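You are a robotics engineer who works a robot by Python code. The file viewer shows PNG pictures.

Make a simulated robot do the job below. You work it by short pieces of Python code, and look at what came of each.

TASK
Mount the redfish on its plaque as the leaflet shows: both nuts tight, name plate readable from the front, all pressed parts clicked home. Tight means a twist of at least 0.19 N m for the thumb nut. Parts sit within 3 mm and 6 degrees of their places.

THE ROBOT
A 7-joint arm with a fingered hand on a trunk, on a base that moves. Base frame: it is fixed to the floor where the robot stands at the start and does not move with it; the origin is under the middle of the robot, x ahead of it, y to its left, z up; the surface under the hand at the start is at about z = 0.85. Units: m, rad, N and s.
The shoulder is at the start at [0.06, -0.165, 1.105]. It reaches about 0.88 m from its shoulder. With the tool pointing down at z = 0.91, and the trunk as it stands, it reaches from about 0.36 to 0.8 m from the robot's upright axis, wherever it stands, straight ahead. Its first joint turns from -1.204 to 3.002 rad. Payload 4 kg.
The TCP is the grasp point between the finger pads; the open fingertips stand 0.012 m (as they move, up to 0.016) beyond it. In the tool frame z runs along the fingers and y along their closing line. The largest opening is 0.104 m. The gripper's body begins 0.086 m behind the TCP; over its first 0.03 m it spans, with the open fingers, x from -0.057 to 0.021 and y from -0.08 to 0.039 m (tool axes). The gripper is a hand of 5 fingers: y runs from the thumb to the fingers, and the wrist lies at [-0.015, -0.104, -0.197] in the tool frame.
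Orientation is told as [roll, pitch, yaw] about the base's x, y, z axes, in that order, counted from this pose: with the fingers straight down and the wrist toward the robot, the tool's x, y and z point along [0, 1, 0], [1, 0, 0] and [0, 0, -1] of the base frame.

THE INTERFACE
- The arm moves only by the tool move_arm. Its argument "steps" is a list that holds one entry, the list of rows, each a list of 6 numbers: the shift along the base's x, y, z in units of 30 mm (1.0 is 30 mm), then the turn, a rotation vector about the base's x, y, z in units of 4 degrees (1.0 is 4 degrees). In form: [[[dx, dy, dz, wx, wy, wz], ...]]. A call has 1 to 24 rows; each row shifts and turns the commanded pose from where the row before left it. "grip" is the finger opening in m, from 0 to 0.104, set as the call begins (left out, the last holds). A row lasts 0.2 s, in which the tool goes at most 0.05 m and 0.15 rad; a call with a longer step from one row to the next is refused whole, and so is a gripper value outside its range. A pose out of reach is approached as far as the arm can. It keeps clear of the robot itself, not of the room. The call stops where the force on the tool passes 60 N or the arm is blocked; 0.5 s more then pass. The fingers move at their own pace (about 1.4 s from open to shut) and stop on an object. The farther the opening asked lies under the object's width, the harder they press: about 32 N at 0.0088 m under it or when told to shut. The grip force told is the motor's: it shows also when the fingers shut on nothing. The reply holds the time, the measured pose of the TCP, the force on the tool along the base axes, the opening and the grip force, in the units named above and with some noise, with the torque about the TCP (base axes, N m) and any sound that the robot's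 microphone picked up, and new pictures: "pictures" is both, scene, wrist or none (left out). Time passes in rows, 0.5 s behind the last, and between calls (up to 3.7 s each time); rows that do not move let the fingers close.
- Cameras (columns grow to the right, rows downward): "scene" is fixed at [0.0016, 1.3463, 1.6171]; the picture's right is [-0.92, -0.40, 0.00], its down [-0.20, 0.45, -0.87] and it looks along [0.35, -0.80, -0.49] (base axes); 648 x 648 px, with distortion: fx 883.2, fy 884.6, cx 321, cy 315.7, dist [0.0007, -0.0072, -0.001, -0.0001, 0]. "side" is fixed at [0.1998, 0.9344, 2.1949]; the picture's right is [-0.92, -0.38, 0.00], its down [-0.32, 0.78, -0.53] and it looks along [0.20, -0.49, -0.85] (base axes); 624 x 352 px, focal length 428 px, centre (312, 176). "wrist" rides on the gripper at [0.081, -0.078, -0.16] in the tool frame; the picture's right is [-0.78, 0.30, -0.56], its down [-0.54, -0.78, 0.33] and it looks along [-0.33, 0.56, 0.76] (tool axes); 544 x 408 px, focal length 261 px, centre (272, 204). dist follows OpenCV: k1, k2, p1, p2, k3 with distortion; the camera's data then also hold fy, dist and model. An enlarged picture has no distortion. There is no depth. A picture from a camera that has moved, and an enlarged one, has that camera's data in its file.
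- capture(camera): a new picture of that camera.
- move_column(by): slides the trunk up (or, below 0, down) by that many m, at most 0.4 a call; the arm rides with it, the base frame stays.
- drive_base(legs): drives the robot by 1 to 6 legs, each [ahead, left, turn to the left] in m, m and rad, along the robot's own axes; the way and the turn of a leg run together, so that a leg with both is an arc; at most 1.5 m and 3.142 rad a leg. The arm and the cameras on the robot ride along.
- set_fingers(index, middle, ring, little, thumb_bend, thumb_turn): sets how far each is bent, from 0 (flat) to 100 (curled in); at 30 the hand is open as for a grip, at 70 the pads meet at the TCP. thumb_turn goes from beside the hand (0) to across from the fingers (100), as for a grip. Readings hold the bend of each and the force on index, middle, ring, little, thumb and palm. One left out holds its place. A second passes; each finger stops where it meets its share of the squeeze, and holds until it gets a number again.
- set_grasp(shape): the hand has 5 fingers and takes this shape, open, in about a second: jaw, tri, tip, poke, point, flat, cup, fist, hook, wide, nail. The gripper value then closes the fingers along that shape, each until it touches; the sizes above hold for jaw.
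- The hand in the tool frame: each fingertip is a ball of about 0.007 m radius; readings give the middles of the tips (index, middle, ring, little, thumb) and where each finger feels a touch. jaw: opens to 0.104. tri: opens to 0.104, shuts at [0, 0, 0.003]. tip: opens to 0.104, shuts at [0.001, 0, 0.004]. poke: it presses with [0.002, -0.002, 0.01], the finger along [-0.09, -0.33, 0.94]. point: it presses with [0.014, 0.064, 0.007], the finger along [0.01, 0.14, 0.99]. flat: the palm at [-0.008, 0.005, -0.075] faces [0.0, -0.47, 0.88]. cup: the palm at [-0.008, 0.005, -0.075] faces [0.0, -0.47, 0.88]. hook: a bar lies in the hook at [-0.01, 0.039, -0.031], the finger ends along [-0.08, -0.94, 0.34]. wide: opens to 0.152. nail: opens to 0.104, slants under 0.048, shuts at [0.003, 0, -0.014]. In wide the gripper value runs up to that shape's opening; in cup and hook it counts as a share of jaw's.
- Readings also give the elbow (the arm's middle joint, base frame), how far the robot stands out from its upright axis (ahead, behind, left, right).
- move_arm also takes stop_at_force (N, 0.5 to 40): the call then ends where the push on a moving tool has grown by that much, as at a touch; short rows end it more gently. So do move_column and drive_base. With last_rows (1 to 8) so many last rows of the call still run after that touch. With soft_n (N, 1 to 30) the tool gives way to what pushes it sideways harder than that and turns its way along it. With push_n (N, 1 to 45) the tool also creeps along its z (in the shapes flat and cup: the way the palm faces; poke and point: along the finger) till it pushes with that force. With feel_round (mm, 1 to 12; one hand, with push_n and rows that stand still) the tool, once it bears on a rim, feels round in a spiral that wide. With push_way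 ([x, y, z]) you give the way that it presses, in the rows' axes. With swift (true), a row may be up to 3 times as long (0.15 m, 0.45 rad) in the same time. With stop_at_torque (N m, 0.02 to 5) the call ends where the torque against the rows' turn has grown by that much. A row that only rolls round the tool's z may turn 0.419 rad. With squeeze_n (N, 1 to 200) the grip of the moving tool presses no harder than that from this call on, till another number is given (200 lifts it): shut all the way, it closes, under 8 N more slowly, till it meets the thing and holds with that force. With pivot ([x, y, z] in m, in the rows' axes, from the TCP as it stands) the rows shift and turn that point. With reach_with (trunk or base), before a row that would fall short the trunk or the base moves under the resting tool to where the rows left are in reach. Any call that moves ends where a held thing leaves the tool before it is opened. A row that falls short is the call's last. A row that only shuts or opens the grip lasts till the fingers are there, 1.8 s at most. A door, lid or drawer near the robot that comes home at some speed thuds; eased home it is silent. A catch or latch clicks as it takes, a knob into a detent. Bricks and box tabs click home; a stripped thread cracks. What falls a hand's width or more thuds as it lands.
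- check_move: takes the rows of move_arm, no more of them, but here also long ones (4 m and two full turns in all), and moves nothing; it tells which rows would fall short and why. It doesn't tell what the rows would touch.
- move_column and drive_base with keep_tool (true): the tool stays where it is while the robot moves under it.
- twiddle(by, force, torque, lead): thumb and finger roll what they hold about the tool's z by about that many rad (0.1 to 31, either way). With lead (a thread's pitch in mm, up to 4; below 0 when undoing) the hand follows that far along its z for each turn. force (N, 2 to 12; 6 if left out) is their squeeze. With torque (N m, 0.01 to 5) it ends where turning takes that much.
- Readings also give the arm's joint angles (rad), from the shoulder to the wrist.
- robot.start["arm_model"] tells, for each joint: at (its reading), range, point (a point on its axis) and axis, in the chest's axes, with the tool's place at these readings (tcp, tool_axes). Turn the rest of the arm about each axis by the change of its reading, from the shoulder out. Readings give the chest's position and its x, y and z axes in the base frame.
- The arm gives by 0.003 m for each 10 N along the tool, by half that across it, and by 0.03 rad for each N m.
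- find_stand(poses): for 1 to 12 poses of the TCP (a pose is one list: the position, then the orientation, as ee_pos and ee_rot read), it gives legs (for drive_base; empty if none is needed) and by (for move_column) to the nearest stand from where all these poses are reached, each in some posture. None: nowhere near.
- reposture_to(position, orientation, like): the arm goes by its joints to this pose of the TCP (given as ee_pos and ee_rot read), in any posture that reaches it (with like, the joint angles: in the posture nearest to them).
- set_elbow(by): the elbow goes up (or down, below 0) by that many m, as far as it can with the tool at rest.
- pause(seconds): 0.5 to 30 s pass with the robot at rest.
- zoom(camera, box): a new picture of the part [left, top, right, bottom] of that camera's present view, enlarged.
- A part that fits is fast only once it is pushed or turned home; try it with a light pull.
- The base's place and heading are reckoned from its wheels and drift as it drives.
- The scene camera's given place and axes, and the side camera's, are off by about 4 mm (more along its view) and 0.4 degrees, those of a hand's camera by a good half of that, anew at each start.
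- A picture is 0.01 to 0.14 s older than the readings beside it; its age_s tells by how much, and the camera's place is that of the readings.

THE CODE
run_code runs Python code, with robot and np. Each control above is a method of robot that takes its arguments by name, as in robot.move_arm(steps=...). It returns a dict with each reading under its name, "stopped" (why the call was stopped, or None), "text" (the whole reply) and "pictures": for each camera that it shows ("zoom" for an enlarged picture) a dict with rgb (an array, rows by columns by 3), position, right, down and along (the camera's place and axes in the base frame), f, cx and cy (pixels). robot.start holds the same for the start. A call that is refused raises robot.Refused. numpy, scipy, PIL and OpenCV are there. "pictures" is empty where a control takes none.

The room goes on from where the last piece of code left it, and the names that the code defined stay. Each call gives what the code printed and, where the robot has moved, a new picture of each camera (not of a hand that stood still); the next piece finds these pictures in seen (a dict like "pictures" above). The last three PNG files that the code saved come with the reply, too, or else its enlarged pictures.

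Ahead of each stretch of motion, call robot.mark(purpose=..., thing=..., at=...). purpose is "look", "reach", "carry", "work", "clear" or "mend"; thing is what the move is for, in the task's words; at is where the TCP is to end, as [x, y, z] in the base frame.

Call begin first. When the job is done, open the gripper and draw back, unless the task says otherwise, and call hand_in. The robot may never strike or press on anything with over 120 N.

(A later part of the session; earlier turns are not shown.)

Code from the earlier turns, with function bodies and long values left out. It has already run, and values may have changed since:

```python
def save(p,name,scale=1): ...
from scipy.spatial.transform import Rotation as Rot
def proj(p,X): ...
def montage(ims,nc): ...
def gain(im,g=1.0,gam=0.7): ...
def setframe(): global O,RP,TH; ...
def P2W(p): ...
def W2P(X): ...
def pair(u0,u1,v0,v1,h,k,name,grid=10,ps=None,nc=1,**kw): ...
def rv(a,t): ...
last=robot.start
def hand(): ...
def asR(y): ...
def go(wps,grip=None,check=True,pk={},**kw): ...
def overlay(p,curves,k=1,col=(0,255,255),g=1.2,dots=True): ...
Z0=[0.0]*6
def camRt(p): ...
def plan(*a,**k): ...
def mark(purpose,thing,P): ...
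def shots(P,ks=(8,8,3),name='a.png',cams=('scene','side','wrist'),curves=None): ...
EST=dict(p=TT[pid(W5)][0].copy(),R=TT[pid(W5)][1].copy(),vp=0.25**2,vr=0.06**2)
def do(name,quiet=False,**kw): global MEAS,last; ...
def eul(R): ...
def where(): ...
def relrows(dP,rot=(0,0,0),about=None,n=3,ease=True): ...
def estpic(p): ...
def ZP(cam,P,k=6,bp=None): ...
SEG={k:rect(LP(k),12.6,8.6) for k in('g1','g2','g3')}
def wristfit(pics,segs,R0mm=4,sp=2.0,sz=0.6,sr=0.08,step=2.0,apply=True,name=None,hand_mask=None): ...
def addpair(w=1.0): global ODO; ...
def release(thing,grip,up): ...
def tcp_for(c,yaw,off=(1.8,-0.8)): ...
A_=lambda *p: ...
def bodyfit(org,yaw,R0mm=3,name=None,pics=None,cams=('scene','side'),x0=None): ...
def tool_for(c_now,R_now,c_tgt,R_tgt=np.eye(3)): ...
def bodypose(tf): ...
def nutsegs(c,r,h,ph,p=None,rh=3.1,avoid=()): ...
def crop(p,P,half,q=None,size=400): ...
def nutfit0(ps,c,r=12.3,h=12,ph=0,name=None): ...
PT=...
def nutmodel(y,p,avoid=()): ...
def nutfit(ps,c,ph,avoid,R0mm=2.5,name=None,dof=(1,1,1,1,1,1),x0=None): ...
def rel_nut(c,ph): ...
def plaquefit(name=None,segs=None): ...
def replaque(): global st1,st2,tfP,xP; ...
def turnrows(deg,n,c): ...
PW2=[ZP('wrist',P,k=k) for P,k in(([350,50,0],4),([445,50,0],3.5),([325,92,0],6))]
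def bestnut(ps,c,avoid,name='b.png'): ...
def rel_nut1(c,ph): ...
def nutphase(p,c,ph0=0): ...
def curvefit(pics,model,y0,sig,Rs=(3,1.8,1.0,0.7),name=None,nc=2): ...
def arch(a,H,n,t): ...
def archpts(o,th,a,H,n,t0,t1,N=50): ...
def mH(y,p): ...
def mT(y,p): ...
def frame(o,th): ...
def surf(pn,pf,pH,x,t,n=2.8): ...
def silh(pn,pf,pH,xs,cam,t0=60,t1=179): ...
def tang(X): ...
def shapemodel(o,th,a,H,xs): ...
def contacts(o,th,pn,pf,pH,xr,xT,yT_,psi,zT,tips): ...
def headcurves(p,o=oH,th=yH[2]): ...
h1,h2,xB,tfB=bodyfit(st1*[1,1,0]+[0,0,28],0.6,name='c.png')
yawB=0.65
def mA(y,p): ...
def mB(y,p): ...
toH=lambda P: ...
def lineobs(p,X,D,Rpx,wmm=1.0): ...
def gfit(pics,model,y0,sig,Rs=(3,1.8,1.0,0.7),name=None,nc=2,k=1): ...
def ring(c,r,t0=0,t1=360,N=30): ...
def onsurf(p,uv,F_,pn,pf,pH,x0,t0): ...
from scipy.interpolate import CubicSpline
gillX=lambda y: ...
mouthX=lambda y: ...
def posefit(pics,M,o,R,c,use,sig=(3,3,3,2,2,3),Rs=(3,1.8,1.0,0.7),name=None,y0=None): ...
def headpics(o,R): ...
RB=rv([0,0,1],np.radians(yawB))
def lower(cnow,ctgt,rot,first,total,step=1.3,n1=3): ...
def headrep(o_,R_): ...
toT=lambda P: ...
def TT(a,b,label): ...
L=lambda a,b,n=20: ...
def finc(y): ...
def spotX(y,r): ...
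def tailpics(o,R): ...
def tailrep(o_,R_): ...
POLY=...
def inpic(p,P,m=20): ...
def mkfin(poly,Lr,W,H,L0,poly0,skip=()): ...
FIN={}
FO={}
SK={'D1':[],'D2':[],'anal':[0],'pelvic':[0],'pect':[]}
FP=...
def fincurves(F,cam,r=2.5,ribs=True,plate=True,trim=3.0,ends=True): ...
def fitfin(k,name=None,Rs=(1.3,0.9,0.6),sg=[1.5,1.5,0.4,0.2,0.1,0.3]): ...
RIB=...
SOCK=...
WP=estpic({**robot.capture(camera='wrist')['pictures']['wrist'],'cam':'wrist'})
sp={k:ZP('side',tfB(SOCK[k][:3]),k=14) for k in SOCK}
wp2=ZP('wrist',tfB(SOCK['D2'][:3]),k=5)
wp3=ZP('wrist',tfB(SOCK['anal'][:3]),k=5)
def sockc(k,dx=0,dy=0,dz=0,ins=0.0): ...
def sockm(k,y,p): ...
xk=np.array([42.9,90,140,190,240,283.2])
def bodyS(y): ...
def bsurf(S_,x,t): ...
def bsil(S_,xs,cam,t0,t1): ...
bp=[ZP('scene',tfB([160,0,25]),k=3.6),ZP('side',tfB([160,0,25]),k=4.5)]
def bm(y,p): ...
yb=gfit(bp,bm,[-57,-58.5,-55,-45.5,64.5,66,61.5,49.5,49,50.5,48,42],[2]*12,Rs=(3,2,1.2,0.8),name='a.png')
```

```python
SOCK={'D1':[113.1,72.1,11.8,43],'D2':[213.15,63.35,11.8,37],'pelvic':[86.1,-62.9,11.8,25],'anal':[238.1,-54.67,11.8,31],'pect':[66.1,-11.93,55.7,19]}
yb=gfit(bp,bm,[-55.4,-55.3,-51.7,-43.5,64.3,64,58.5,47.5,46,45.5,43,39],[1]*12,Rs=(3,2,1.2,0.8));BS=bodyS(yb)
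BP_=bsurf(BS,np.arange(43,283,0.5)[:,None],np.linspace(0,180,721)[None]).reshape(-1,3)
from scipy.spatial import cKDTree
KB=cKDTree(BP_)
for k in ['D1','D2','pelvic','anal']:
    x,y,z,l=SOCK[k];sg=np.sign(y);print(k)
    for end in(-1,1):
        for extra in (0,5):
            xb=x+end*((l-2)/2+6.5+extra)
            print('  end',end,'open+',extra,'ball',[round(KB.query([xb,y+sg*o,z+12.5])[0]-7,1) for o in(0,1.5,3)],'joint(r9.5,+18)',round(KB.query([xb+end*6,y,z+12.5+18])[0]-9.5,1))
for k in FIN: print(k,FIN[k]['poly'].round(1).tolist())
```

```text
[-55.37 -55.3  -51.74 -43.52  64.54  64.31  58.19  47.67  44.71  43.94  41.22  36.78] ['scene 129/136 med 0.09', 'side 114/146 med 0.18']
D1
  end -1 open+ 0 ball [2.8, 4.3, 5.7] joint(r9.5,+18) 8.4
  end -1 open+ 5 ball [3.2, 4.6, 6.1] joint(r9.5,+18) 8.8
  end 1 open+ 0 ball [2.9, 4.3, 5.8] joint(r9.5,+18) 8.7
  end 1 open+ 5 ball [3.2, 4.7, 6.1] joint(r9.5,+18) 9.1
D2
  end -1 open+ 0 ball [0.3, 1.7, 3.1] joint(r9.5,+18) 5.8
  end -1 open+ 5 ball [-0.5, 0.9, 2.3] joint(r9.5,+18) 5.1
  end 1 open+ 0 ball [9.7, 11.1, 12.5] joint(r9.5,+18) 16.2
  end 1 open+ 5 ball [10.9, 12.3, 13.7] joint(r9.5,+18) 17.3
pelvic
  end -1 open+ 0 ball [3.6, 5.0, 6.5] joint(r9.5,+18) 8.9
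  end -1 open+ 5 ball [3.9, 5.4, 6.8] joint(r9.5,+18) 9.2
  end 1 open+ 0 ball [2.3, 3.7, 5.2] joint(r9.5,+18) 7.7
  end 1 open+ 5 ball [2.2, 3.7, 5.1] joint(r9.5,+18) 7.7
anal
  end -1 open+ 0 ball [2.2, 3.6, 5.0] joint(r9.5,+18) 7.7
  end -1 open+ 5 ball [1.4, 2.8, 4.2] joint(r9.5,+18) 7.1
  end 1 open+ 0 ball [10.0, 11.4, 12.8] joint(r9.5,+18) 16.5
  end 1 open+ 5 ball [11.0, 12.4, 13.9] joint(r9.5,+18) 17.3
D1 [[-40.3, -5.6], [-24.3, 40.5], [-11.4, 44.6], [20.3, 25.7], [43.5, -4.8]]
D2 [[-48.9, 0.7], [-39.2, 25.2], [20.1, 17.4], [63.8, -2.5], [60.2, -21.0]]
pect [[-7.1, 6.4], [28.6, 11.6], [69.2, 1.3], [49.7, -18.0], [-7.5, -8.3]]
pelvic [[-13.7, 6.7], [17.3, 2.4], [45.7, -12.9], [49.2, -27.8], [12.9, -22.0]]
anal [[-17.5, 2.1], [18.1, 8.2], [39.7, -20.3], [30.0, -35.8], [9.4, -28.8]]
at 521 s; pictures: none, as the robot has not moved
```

```python
PIN={'D1':(0,0.5,0),'D2':(0,1.0,-3),'anal':(0,-0.5,0),'pelvic':(0,0,0),'pect':(0,0,0)}
def pinchpose(k,o,R,dz=0):
    yaw=90+np.degrees(np.arctan2(R[1,0],R[0,0]))+PIN[k][2];c=o+R@np.array([PIN[k][0],PIN[k][1],0]);t=tcp_for(c,yaw)
    return np.array([t[0],t[1],o[2]+4+12.9+dz]),yaw
def sockpose(k): return tfB(SOCK[k][:3]),RB
P,_=where();seq=[(P[0],P[1],100,EST['R'])]
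for k in ['D1','D2','anal','pelvic','pect']:
    a,ya=pinchpose(k,*FO[k]);b,yb_=pinchpose(k,*sockpose(k));print(k,a.round(1),round(ya,1),b.round(1),round(yb_,1))
    rows=plan(seq+[(a[0],a[1],90,ya),(a[0],a[1],a[2],ya),(a[0],a[1],110,ya),(b[0],b[1],120,yb_),(b[0],b[1],b[2],yb_)],rad=5,nmax=24)
    print('   ',robot.check_move(steps=[rows])['text'].split('\n')[0])
```

```text
D1 [ 359.2 -125.7   10.8] 88.8 [-66.9  91.   56.6] 90.6
    every row is in reach
D2 [377.1 -15.   10.8] 85.6 [33.3 84.  56.6] 87.6
    every row is in reach
anal [348.7  64.   10.8] 88.5 [ 59.5 -35.3  56.6] 90.6
    every row is in reach
pelvic [439.1  62.7  10.8] 89.5 [-92.4 -44.8  56.6] 90.6
    every row is in reach
pect [426.4 -67.2  10.8] 88.6 [-113.     6.   100.5] 90.6
    every row is in reach
at 521 s; pictures: scene, wrist, side
```

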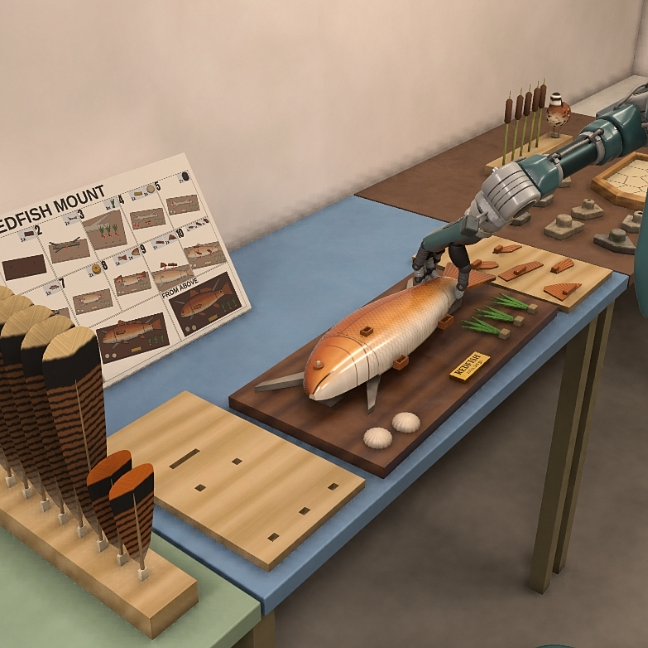

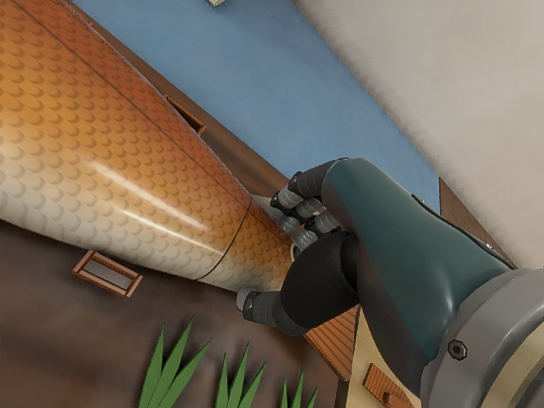

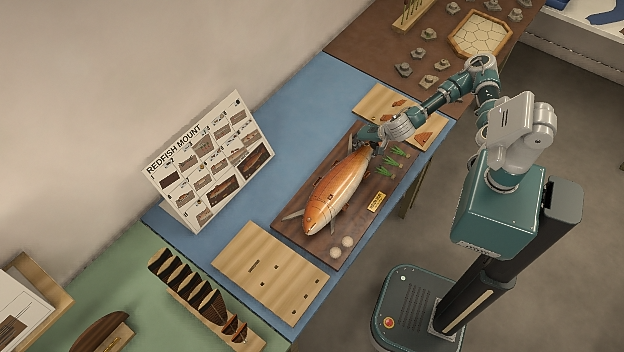

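```python
def finM(k,p,o,R,**kw):
    cam=(W2P(camRt(p)[1])-o)@R;return fincurves(FIN[k],cam,**kw)
def finfit(k,pics,o,R,sig=(3,3,3,2,2,3),Rs=(3,1.8,1,0.7),name=None,sel=None,kk=1,**kw):
    o=np.array(o,float);c=np.array([0,0,8.]);CV={id(p):finM(k,p,o,R,**kw) for p in pics}
    if sel: CV={id(p):[cv for i,cv in enumerate(CV[id(p)]) if i in sel.get(p['cam'],range(99))] for p in pics}
    def pose(y):
        R2=Rot.from_rotvec(np.radians(y[3:])).as_matrix()@R;return o+R@c+y[:3]-R2@c,R2
    def m(y,p):
        o2,R2=pose(y);return [(o2+X@R2.T,0) for X,_ in CV[id(p)]]
    y=gfit(pics,m,np.zeros(6),sig,Rs=Rs,name=name,k=kk);o2,R2=pose(y)
    print(' origin',np.round(o2,2),'rot(u,v,z)',np.round(np.degrees(Rot.from_matrix(R2).as_rotvec()),2));return o2,R2
def newWP():
    global WP
    WP=estpic({**robot.capture(camera='wrist')['pictures']['wrist'],'cam':'wrist'})
r=release('tail',0.072,55)
a,ya=pinchpose('D1',*FO['D1'])
mark('reach','front dorsal fin',a)
P,_=where()
r=go([(P[0],P[1],112,EST['R']),(a[0],a[1],85,ya),(a[0],a[1],30,ya)],pk=dict(rad=[30,40],vmax=40,acc=12))
r=do('set_grasp',shape='tip');hand()
newWP();o,R=FO['D1'];pw=[ZP('wrist',o+[0,15,4],k=2.4)]
ow,Rw=finfit('D1',pw,o,R,sig=(3,3,1,.05,.05,.3),name='a.png',kk=1.5)
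```

```text
t=522.5 P=[139.1  20.7  49.1] yaw,tU,tV=[ 2.14  0.02 -1.58] F=[ 0.1 -0.5 -0.7] M=[-0.01 -0.02 -0.01] w=71.2 ff=0.0 stop=None
   > mean force: [-0.22, 0.34, -0.92]
19 rows
t=527.4 P=[ 358.9 -126.5   29.5] yaw,tU,tV=[88.68 -0.04  0.52] F=[-0.8 -0.5 -0.4] M=[ 0.01  0.   -0.03] w=71.3 ff=0.0 stop=None
t=528.3 P=[ 358.8 -126.5   29.5] yaw,tU,tV=[88.67 -0.04  0.57] F=[0.5 0.  0.2] M=[-0.02  0.01  0.  ] w=90.0 ff=0.1 stop=None
bend [32.0, 92.0, 93.0, 92.0, 35.0, 98.0] forces [0.1, 0.1, 0.0, 0.1, 0.0, 0.0] 
tips [[0.2, 57.7, 2.7], [-9.5, -3.4, -45.8], [-25.0, -7.1, -51.7], [-36.7, -8.7, -56.0], [-0.7, -59.2, 0.0]] 
q [1.105, 1.883, -1.77, 1.81, 2.374, -0.972, -1.904] elbow [-0.0887, -0.2214, 1.2957] chest [-0.0662, 0.2654, 1.2576]
[-0.65  0.    1.29  0.02  0.02  0.04] ['wrist 203/232 med 0.09']
 origin [ 359.33 -128.01   -4.78] rot(u,v,z) [ 0.02  0.02 -1.16]
at 530 s; pictures: scene, wrist, side, a.png
```

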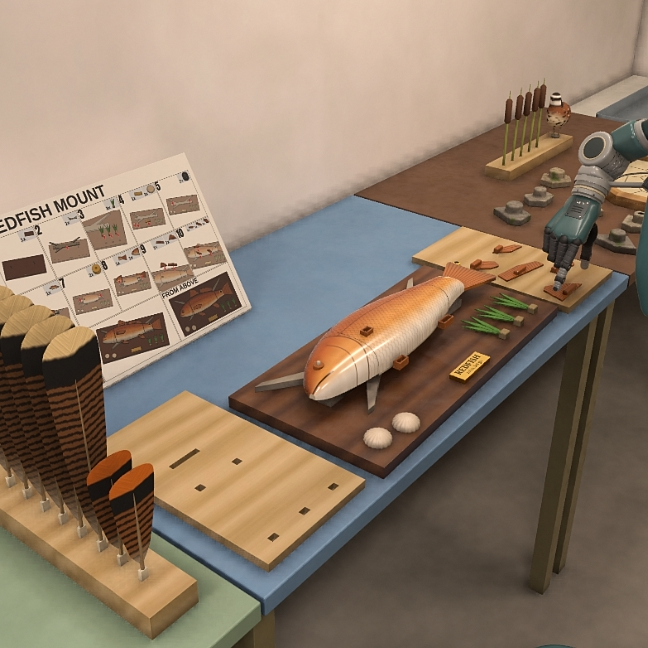

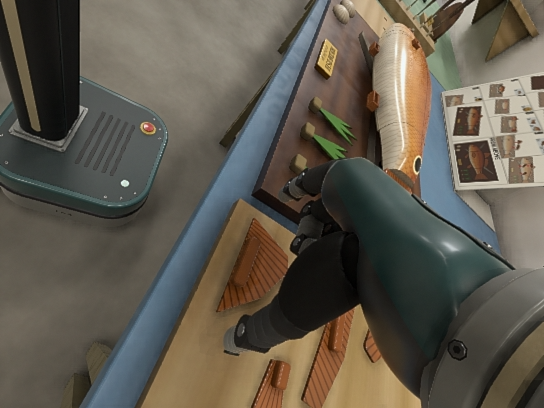

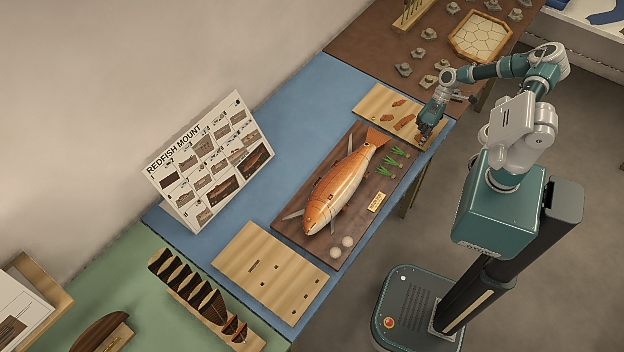

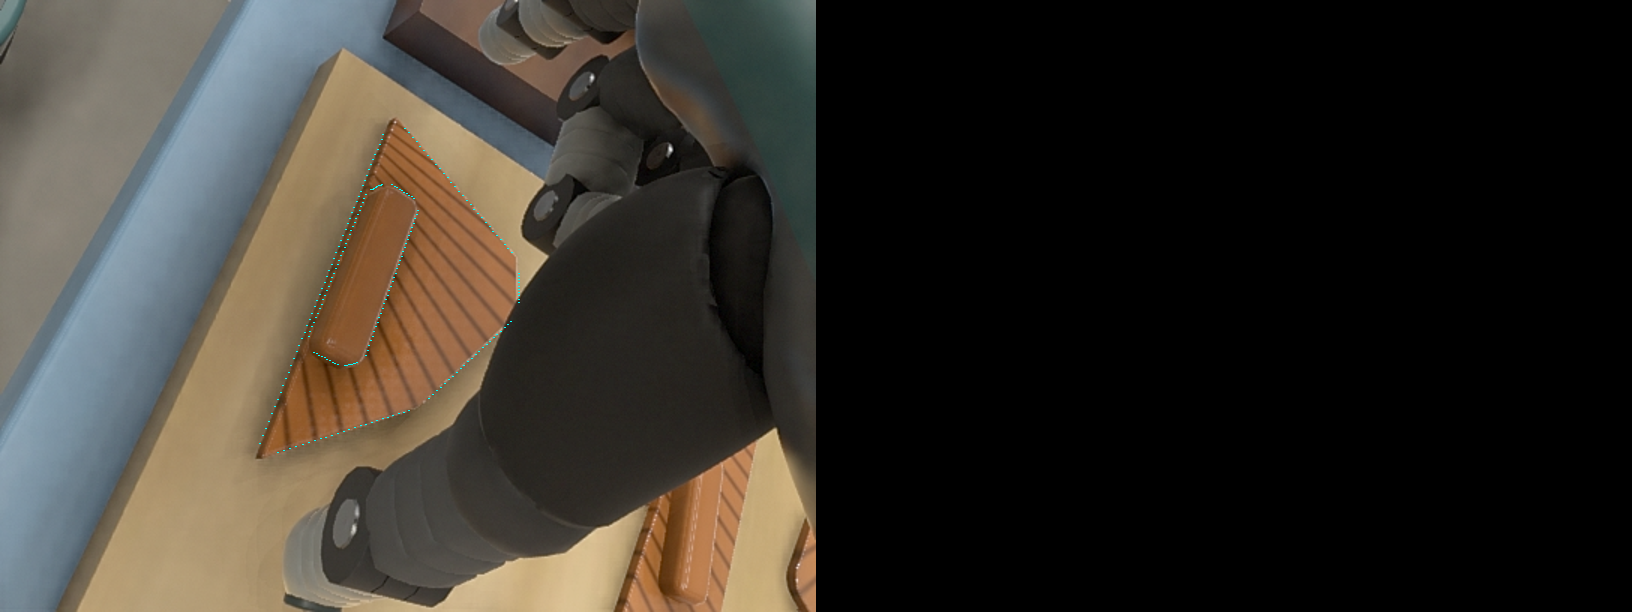

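```python
def finsegs(k,o,R,p):
    out=[]
    for X,_ in finM(k,p,o,R): out.append((o+R@X[0],o+R@X[-1]))
    return out
pw2=[pw[0],ZP('wrist',[260,-120,0],k=2.2)]
x=wristfit(pw2,finsegs('D1',o,R,pw[0])+[SEG['plaque'][1],(SEG['plaque'][2][0],SEG['plaque'][2][0]*0.85+0.15*SEG['plaque'][2][1]),(np.array([307.8,-95,-6.075]),SEG['trayR'][1][1])],2,1.5,sz=1.0,sr=0.15,step=1.0,name='a.png',apply=False)
fp=[ZP('scene',[360,-126,25],k=8),ZP('side',[360,-126,25],k=10)]
tips=np.array(last['fingertips'])[[0,4]]
def tipcurves(p):
    return [proj(p,P2W(ring(W2P(EST['p']+EST['R']@t),0.3)))for t in tips]
save(montage([overlay(p,tipcurves(p)) for p in fp],2),'b.png')
```

```text
wristfit d= [ 1.05 -0.56  0.03 -0.05  0.21 -0.09] n=572 inl=448 med=0.08 mm
at 534 s; pictures: a.png, b.png
```

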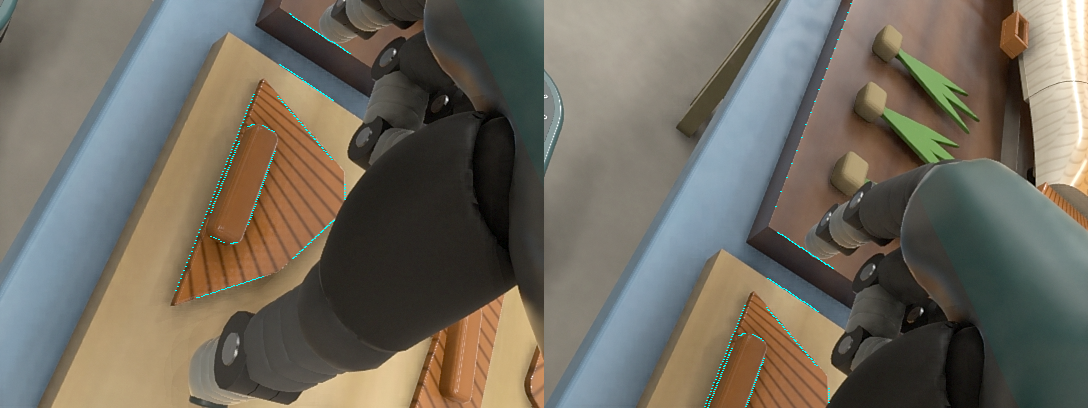

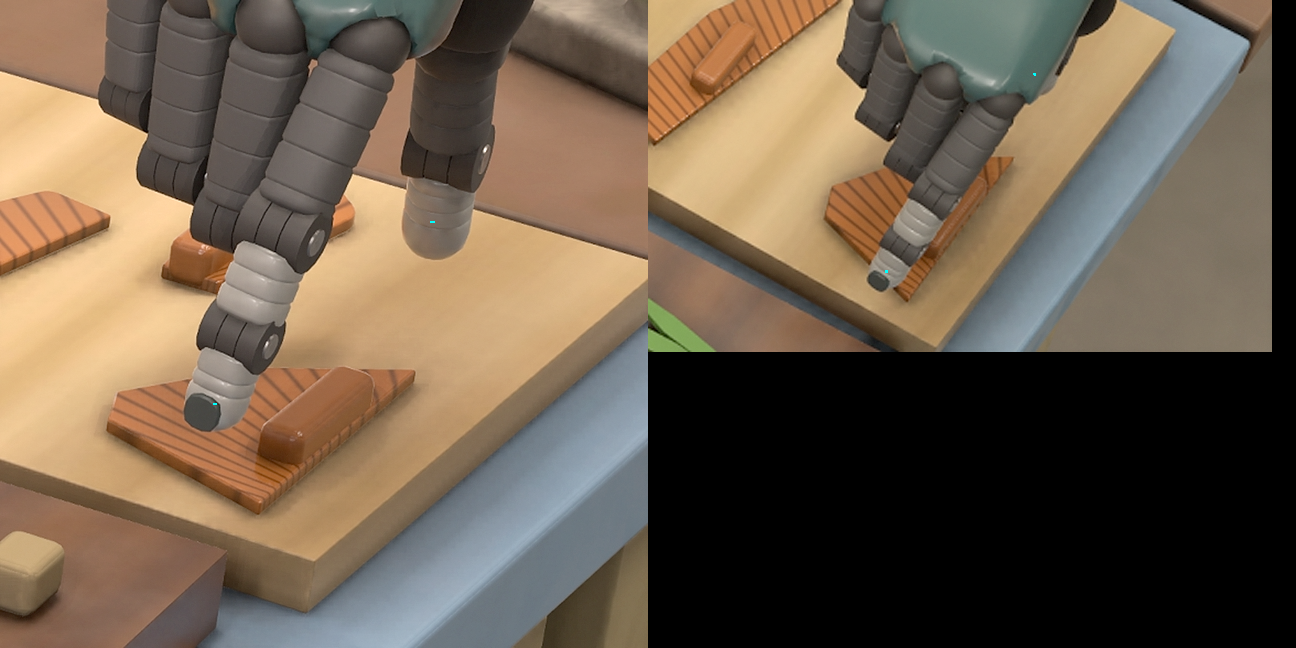

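```python
x=wristfit(pw2,finsegs('D1',o,R,pw[0])+[SEG['plaque'][1],(SEG['plaque'][2][0],SEG['plaque'][2][0]*0.85+0.15*SEG['plaque'][2][1]),(np.array([307.8,-95,-6.075]),SEG['trayR'][1][1])],2,1.5,sz=1.0,sr=0.1,step=1.0);addpair()
def down(a,ya,grip,first=0.6,n1=3,step=1.6,sf=2.0):
    P,Rn=where();rot=np.degrees(RP.T@Rot.from_matrix(asR(ya)@Rn.T).as_rotvec());tot=P[2]-a[2]
    rows=lower(P,a,rot,tot*first,tot,step=step,n1=n1)
    return do('move_arm',steps=[rows],grip=grip,stop_at_force=sf)
r=down(a+[0,0,-0.5],ya,0.052);hand()
newWP();ps=shots(o+[0,0,8],ks=(14,14,3.5))
pw=[ZP('wrist',o+[0,15,4],k=2.4)];ow,Rw=finfit('D1',pw,o,R,sig=(3,3,.3,.05,.05,.3))
```

```text
wristfit d= [ 1.03 -0.64  0.19 -0.02  0.11 -0.11] n=573 inl=442 med=0.08 mm
tool [ 359.83 -127.19   29.71] [88.55 -0.06  0.68]
odo turn -0.028 dz 0.16 res [[-0.9, -1.1, -0.0], [0.7, 1.1, -1.1], [0.9, -0.0, 0.7], [1.0, -0.9, -0.1], [0.2, 0.3, -0.1], [-1.0, 0.5, -0.2]]
t=537.8 P=[ 359.2 -125.7   10.4] yaw,tU,tV=[88.79  0.03 -0.17] F=[0.7 0.7 1. ] M=[ 0.01 -0.01  0.01] w=51.8 ff=0.1 stop=None
bend [50.0, 93.0, 95.0, 96.0, 51.0, 100.0] forces [0.1, 0.0, 0.0, 0.1, 0.0, 0.0] 
tips [[-0.7, 33.3, 3.8], [-8.3, -3.6, -47.6], [-24.5, -7.7, -54.7], [-36.9, -9.4, -61.9], [0.3, -34.2, 2.8]] 
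q [1.094, 1.847, -1.805, 1.791, 2.372, -0.922, -1.923] elbow [-0.0744, -0.2285, 1.2858] chest [-0.0661, 0.2654, 1.2576]
[-0.54  0.17  0.13  0.01  0.01  0.02] ['wrist 143/185 med 0.09']
 origin [ 359.44 -127.84   -5.94] rot(u,v,z) [ 0.01  0.01 -1.19]
at 538 s; pictures: scene, wrist, side, a.png
```

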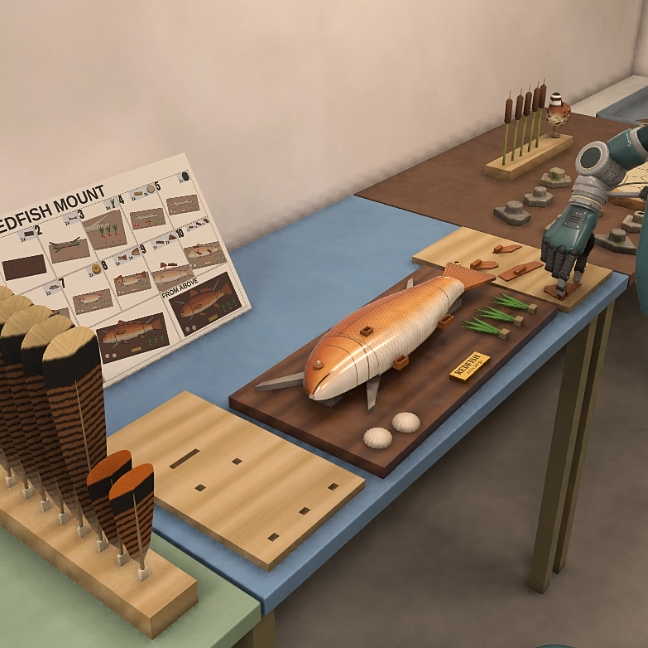

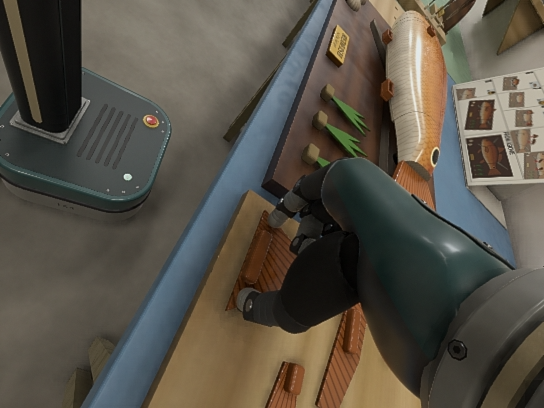

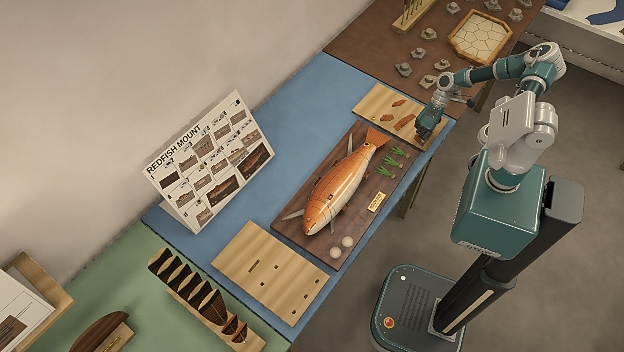

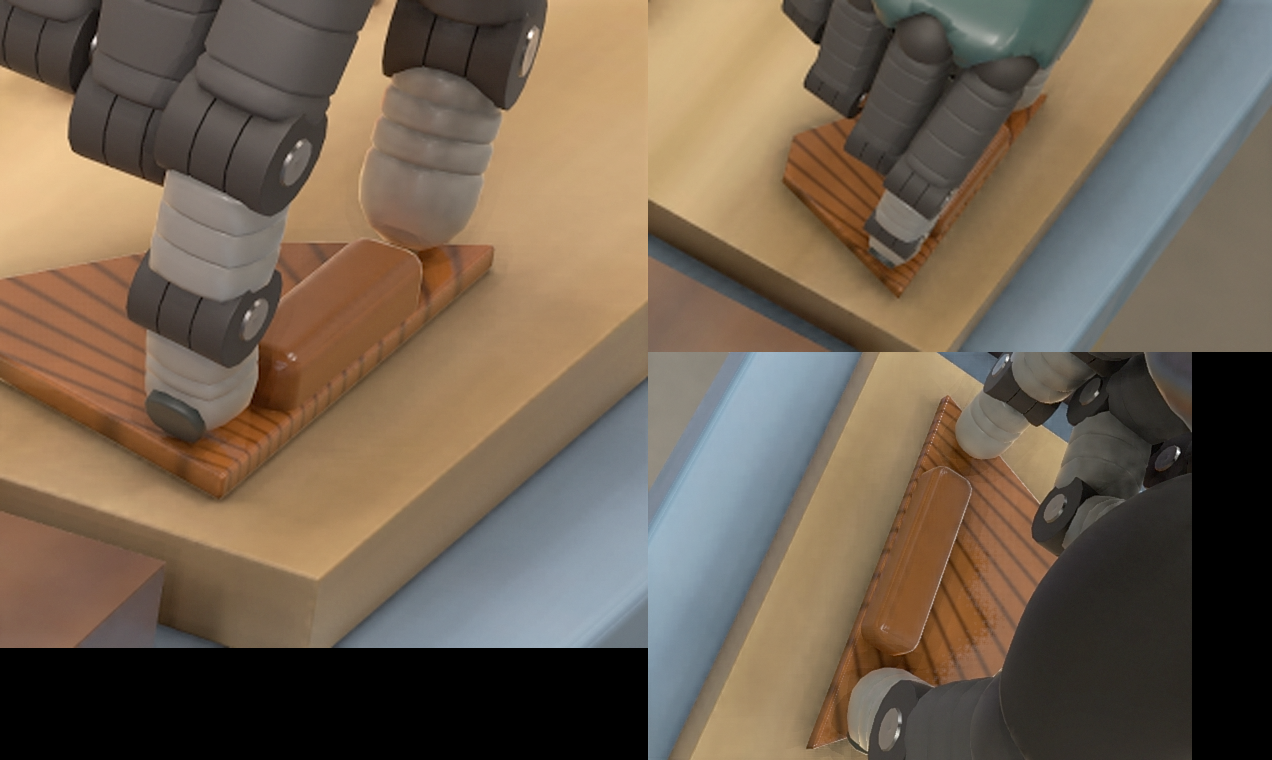

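```python
r=do('move_arm',steps=[relrows([-0.3,0,-2.0],n=3,ease=False)],stop_at_force=1.5);hand()
r=do('move_arm',steps=[[Z0]],grip=0.0,squeeze_n=10);hand()
newWP();ps=shots(o+[0,0,8],ks=(14,14,3.5))
pw=[ZP('wrist',o+[0,15,4],k=2.4)];ow,Rw=finfit('D1',pw,o,R,sig=(3,3,.3,2,2,2))
fs=[ZP('scene',o+[0,12,4],k=11)];os_,Rs_=finfit('D1',fs,o,R,sig=(3,3,.3,2,2,2),name='b.png')
```

```text
t=539.1 P=[ 359.2 -125.4   10.7] yaw,tU,tV=[88.77  0.07 -0.38] F=[-0.1  0.4  0.3] M=[-0.   -0.03 -0.01] w=51.8 ff=0.0 stop=stopped in row 3: the force on the tool changed by as much as was asked; the commanded pose now lies on the row's line, as far along as the tool got
   > stopped in row 3: the force on the tool changed by as much as was asked; the commanded pose now lies on the row's line, as far along as the tool got
bend [50.0, 93.0, 95.0, 96.0, 51.0, 100.0] forces [0.1, 0.0, 0.0, 0.0, 0.0, 0.0] 
tips [[-0.7, 33.3, 3.8], [-8.3, -3.6, -47.6], [-24.5, -7.7, -54.7], [-36.9, -9.4, -61.9], [0.3, -34.2, 2.8]] 
q [1.094, 1.847, -1.805, 1.791, 2.372, -0.922, -1.923] elbow [-0.0744, -0.2285, 1.2858] chest [-0.0661, 0.2654, 1.2576]
t=540.2 P=[ 359.3 -125.4   10.8] yaw,tU,tV=[88.77  0.07 -0.39] F=[ 0.5 -0.4  1.1] M=[ 0.02 -0.01  0.01] w=37.1 ff=10.2 stop=None
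   > mean force: [-0.29, 0.03, 0.31]
   > touch: [[0.0001, 0.0209, 0.0045], -, -, -, [-0.0004, -0.021, 0.0054]]
bend [55.0, 94.0, 96.0, 98.0, 56.0, 100.0] forces [6.0, 0.0, 0.0, 0.0, 6.0, 0.0] 
tips [[-0.4, 24.6, 4.1], [-9.3, -4.2, -48.8], [-25.4, -6.9, -57.0], [-35.8, -8.4, -64.7], [-0.4, -26.9, 3.1]] 
q [1.094, 1.847, -1.805, 1.791, 2.372, -0.922, -1.923] elbow [-0.0744, -0.2285, 1.2858] chest [-0.0662, 0.2654, 1.2576]
[-0.65  0.41 -0.03  1.03  0.15  0.04] ['wrist 163/188 med 0.09']
 origin [ 359.31 -127.45   -6.1 ] rot(u,v,z) [ 1.03  0.16 -1.16]
[ 0.92  0.09 -0.17 -0.06  0.76  0.46] ['scene 178/215 med 0.09']
 origin [ 360.79 -127.93   -6.24] rot(u,v,z) [-0.07  0.76 -0.74]
at 540 s; pictures: scene, wrist, side, a.png, b.png
```

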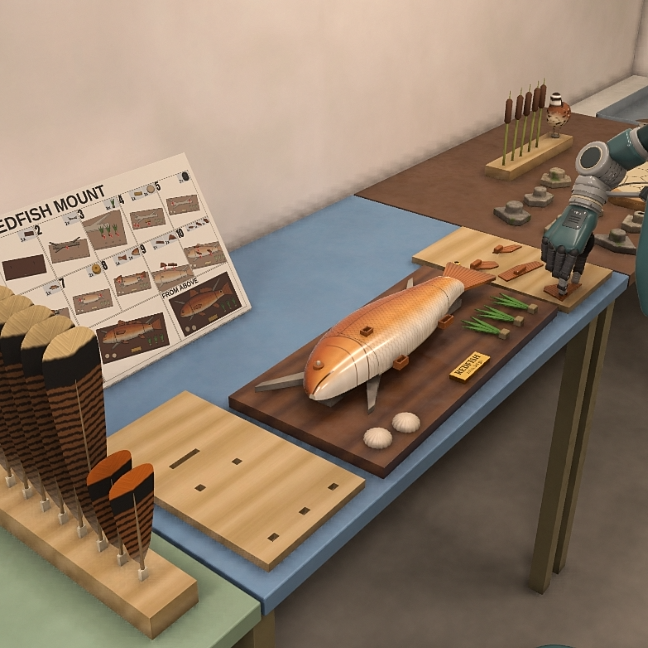

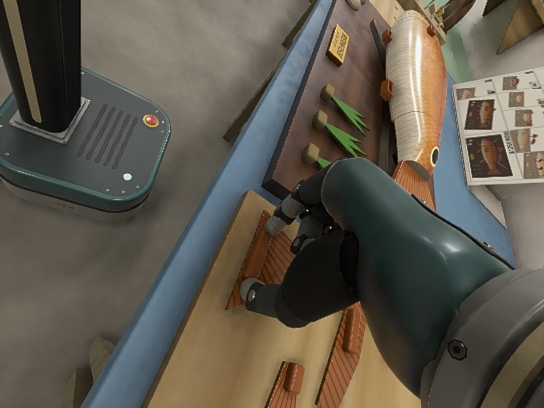

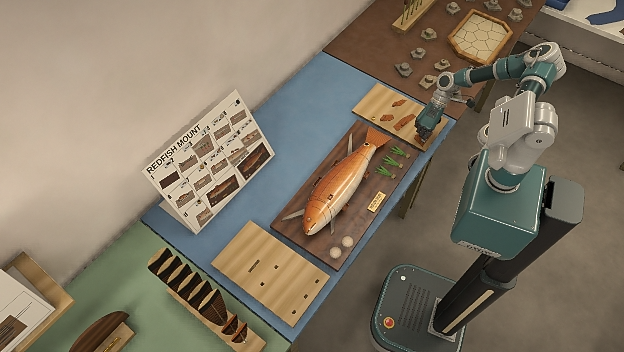

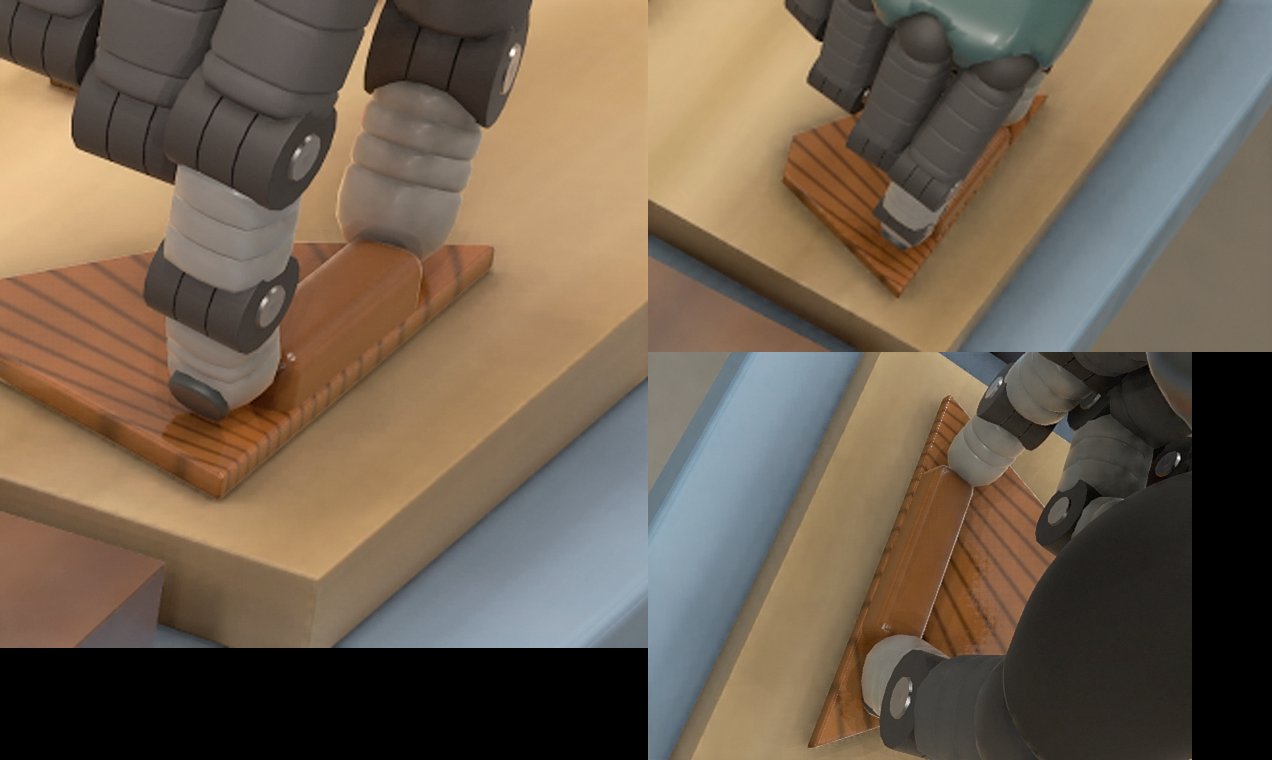

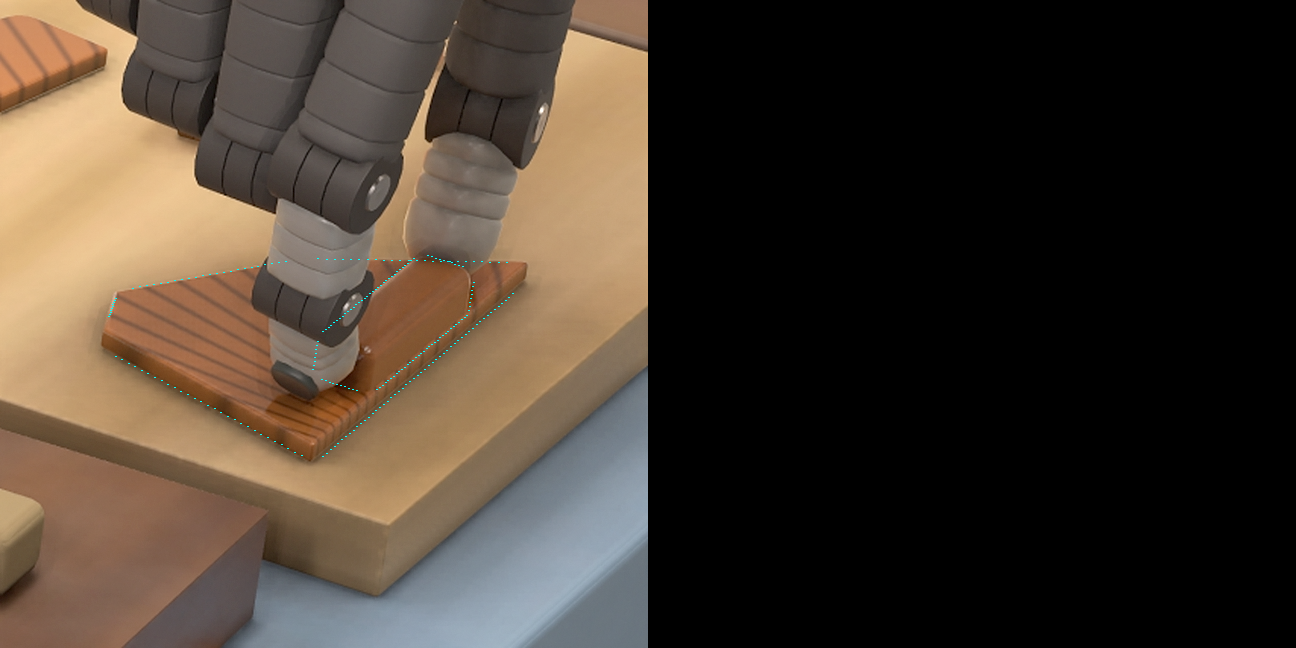

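```python
GR={}
def inhand(o,R):
    """pose in the tool frame"""
    Rt=RP.T@EST['R'];return Rt.T@(o-W2P(EST['p'])),Rt.T@R
def outhand(h):
    Rt=RP.T@EST['R'];return W2P(EST['p'])+Rt@h[0],Rt@h[1]
owp,Rwp=finfit('D1',pw,o,R,sig=(3,3,.05,.05,.05,2))
GR['D1']=inhand(owp,Rwp);print(GR['D1'][0])
def carryfin(k,thing,hov=16.5,zc=125,out=(0,0,0)):
    o_,R_=outhand(GR[k]);os_,Rs_=sockpose(k);Ph,Rh=tool_for(o_,R_,os_+[0,0,hov],Rs_);print('hover',Ph.round(1),eul(Rh).round(2))
    mark('carry',thing,Ph-[0,0,hov]);P,Rn=where()
    wps=[(P[0],P[1],P[2]+14,Rn),(P[0],P[1],zc,Rn),(Ph[0]+out[0],Ph[1]+out[1],max(zc,Ph[2]+35),Rh),(Ph[0],Ph[1],Ph[2],Rh)]
    return go(wps,pk=dict(rad=[1,70,28],vmax=42,acc=9,v0=2))
r=carryfin('D1','front dorsal fin',out=(0,4,0));hand()
newWP();oe,Re=outhand(GR['D1']);ps=shots(oe+[0,5,-3],ks=(10,12,2.6))
```

```text
[-0.71  0.48 -0.    0.01  0.   -0.01] ['wrist 147/189 med 0.09']
 origin [ 359.27 -127.53   -6.07] rot(u,v,z) [ 0.01  0.   -1.22]
[ 2.1427  0.1038 16.8494]
hover [-66.1  90.9  73. ] [90.63  0.07 -0.39]
20 rows
t=543.0 P=[133.2  -8.3 125.8] yaw,tU,tV=[89.84 -0.22 -0.27] F=[ 0.2 -0.6  0.4] M=[-0.02  0.05  0.01] w=13.2 ff=0.0 stop=stopped in row 12: the held thing left the tool; the commanded pose is now the measured one
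   > stopped in row 12: the held thing left the tool; the commanded pose is now the measured one
bend [64.0, 93.0, 95.0, 96.0, 65.0, 100.0] forces [0.0, 0.1, 0.0, 0.1, 0.0, 0.0] 
tips [[0.0, 14.7, 4.5], [-9.1, -4.3, -46.1], [-25.1, -6.5, -56.0], [-36.3, -9.2, -62.4], [-0.3, -14.0, 3.0]] 
q [1.126, 1.421, -1.285, 2.005, 1.948, -1.028, -0.927] elbow [0.0541, -0.2244, 1.2323] chest [-0.0664, 0.2663, 1.2578]
at 543 s; pictures: scene, wrist, side, a.png
```

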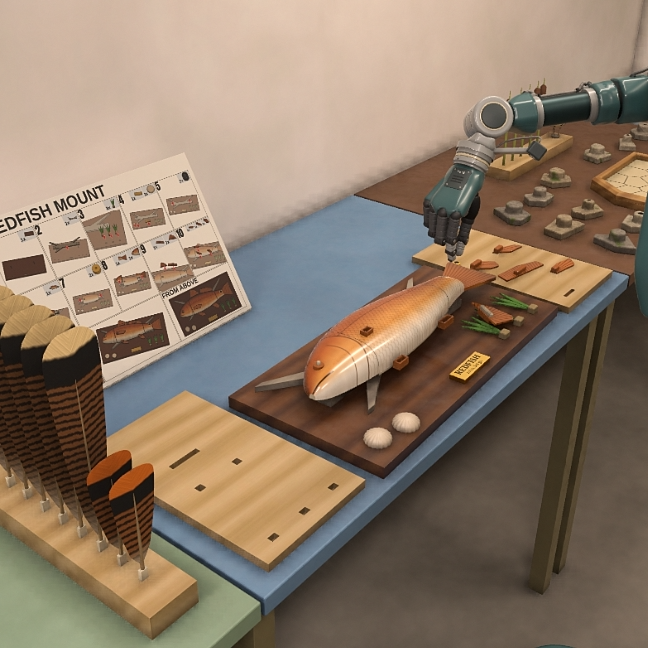

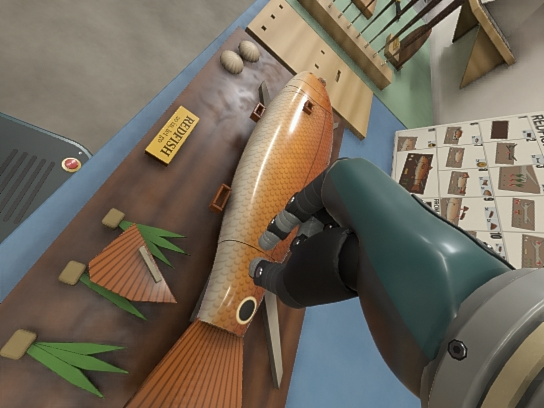

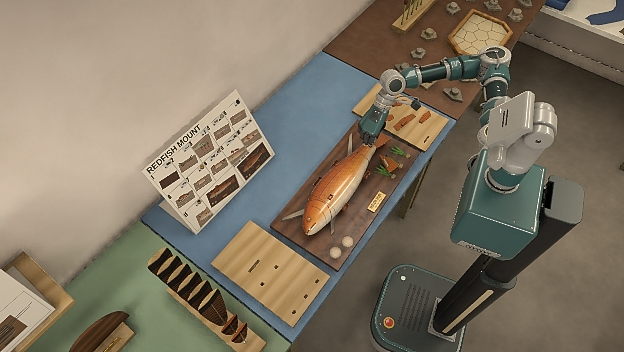

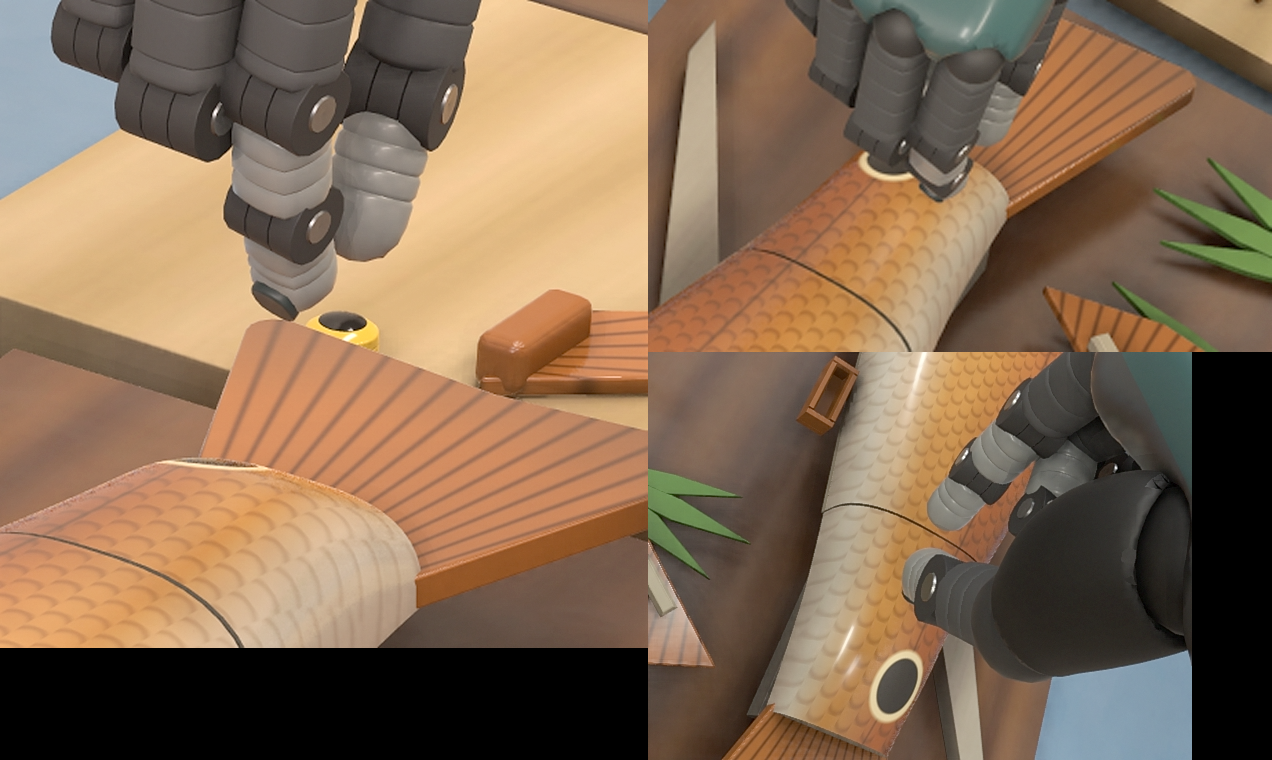

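```python
print(last['text'])
c=[150,-80,15]
FD=[ZP('scene',c,k=9),ZP('side',c,k=10),ZP('wrist',c,k=3)]
save(montage([gain(p['rgb'],1.15,0.75) for p in FD],2),'a.png')
pair(90,215,-140,-20,12,5.5,'b.png',ps=FD,nc=2,grid=10)
```

```text
t: 543.0
ee_pos: [0.3416, 0.0271, 0.9973]
ee_rot: [0.001, 0.003, 1.333]
ft_force: [-0.6, -0.1, 0.4]
moment: [0.05, 0.01, 0.01]
gripper_width: 0.0132
finger_force: 0.0
shape: tip
bend: [64.0, 93.0, 95.0, 96.0, 65.0, 100.0]
finger forces: [0.0, 0.1, 0.0, 0.1, 0.0, 0.0]
fingertips: [[0.0, 0.0147, 0.0045], [-0.0091, -0.0043, -0.0461], [-0.0251, -0.0065, -0.056], [-0.0363, -0.0092, -0.0624], [-0.0003, -0.014, 0.003]]
joint angles: [1.126, 1.421, -1.285, 2.005, 1.948, -1.028, -0.927]
elbow: [0.0541, -0.2244, 1.2323]
joints allow a turn about the tool's z of: [3.142, -2.618]
trunk travel left (down, up): [-0.753, 0.157]
robot x, y, heading: [-0.0652, 0.2683, -0.008]
stands out: [0.476, 0.24, 0.24, 0.573]
chest position: [-0.0664, 0.2663, 1.2578]
chest axes: [[1.0, -0.0091, 0.001], [0.0091, 0.9999, 0.0048], [-0.0011, -0.0048, 1.0]]
stopped in row 12: the held thing left the tool; the commanded pose is now the measured one
at 543 s; pictures: a.png, b.png
```

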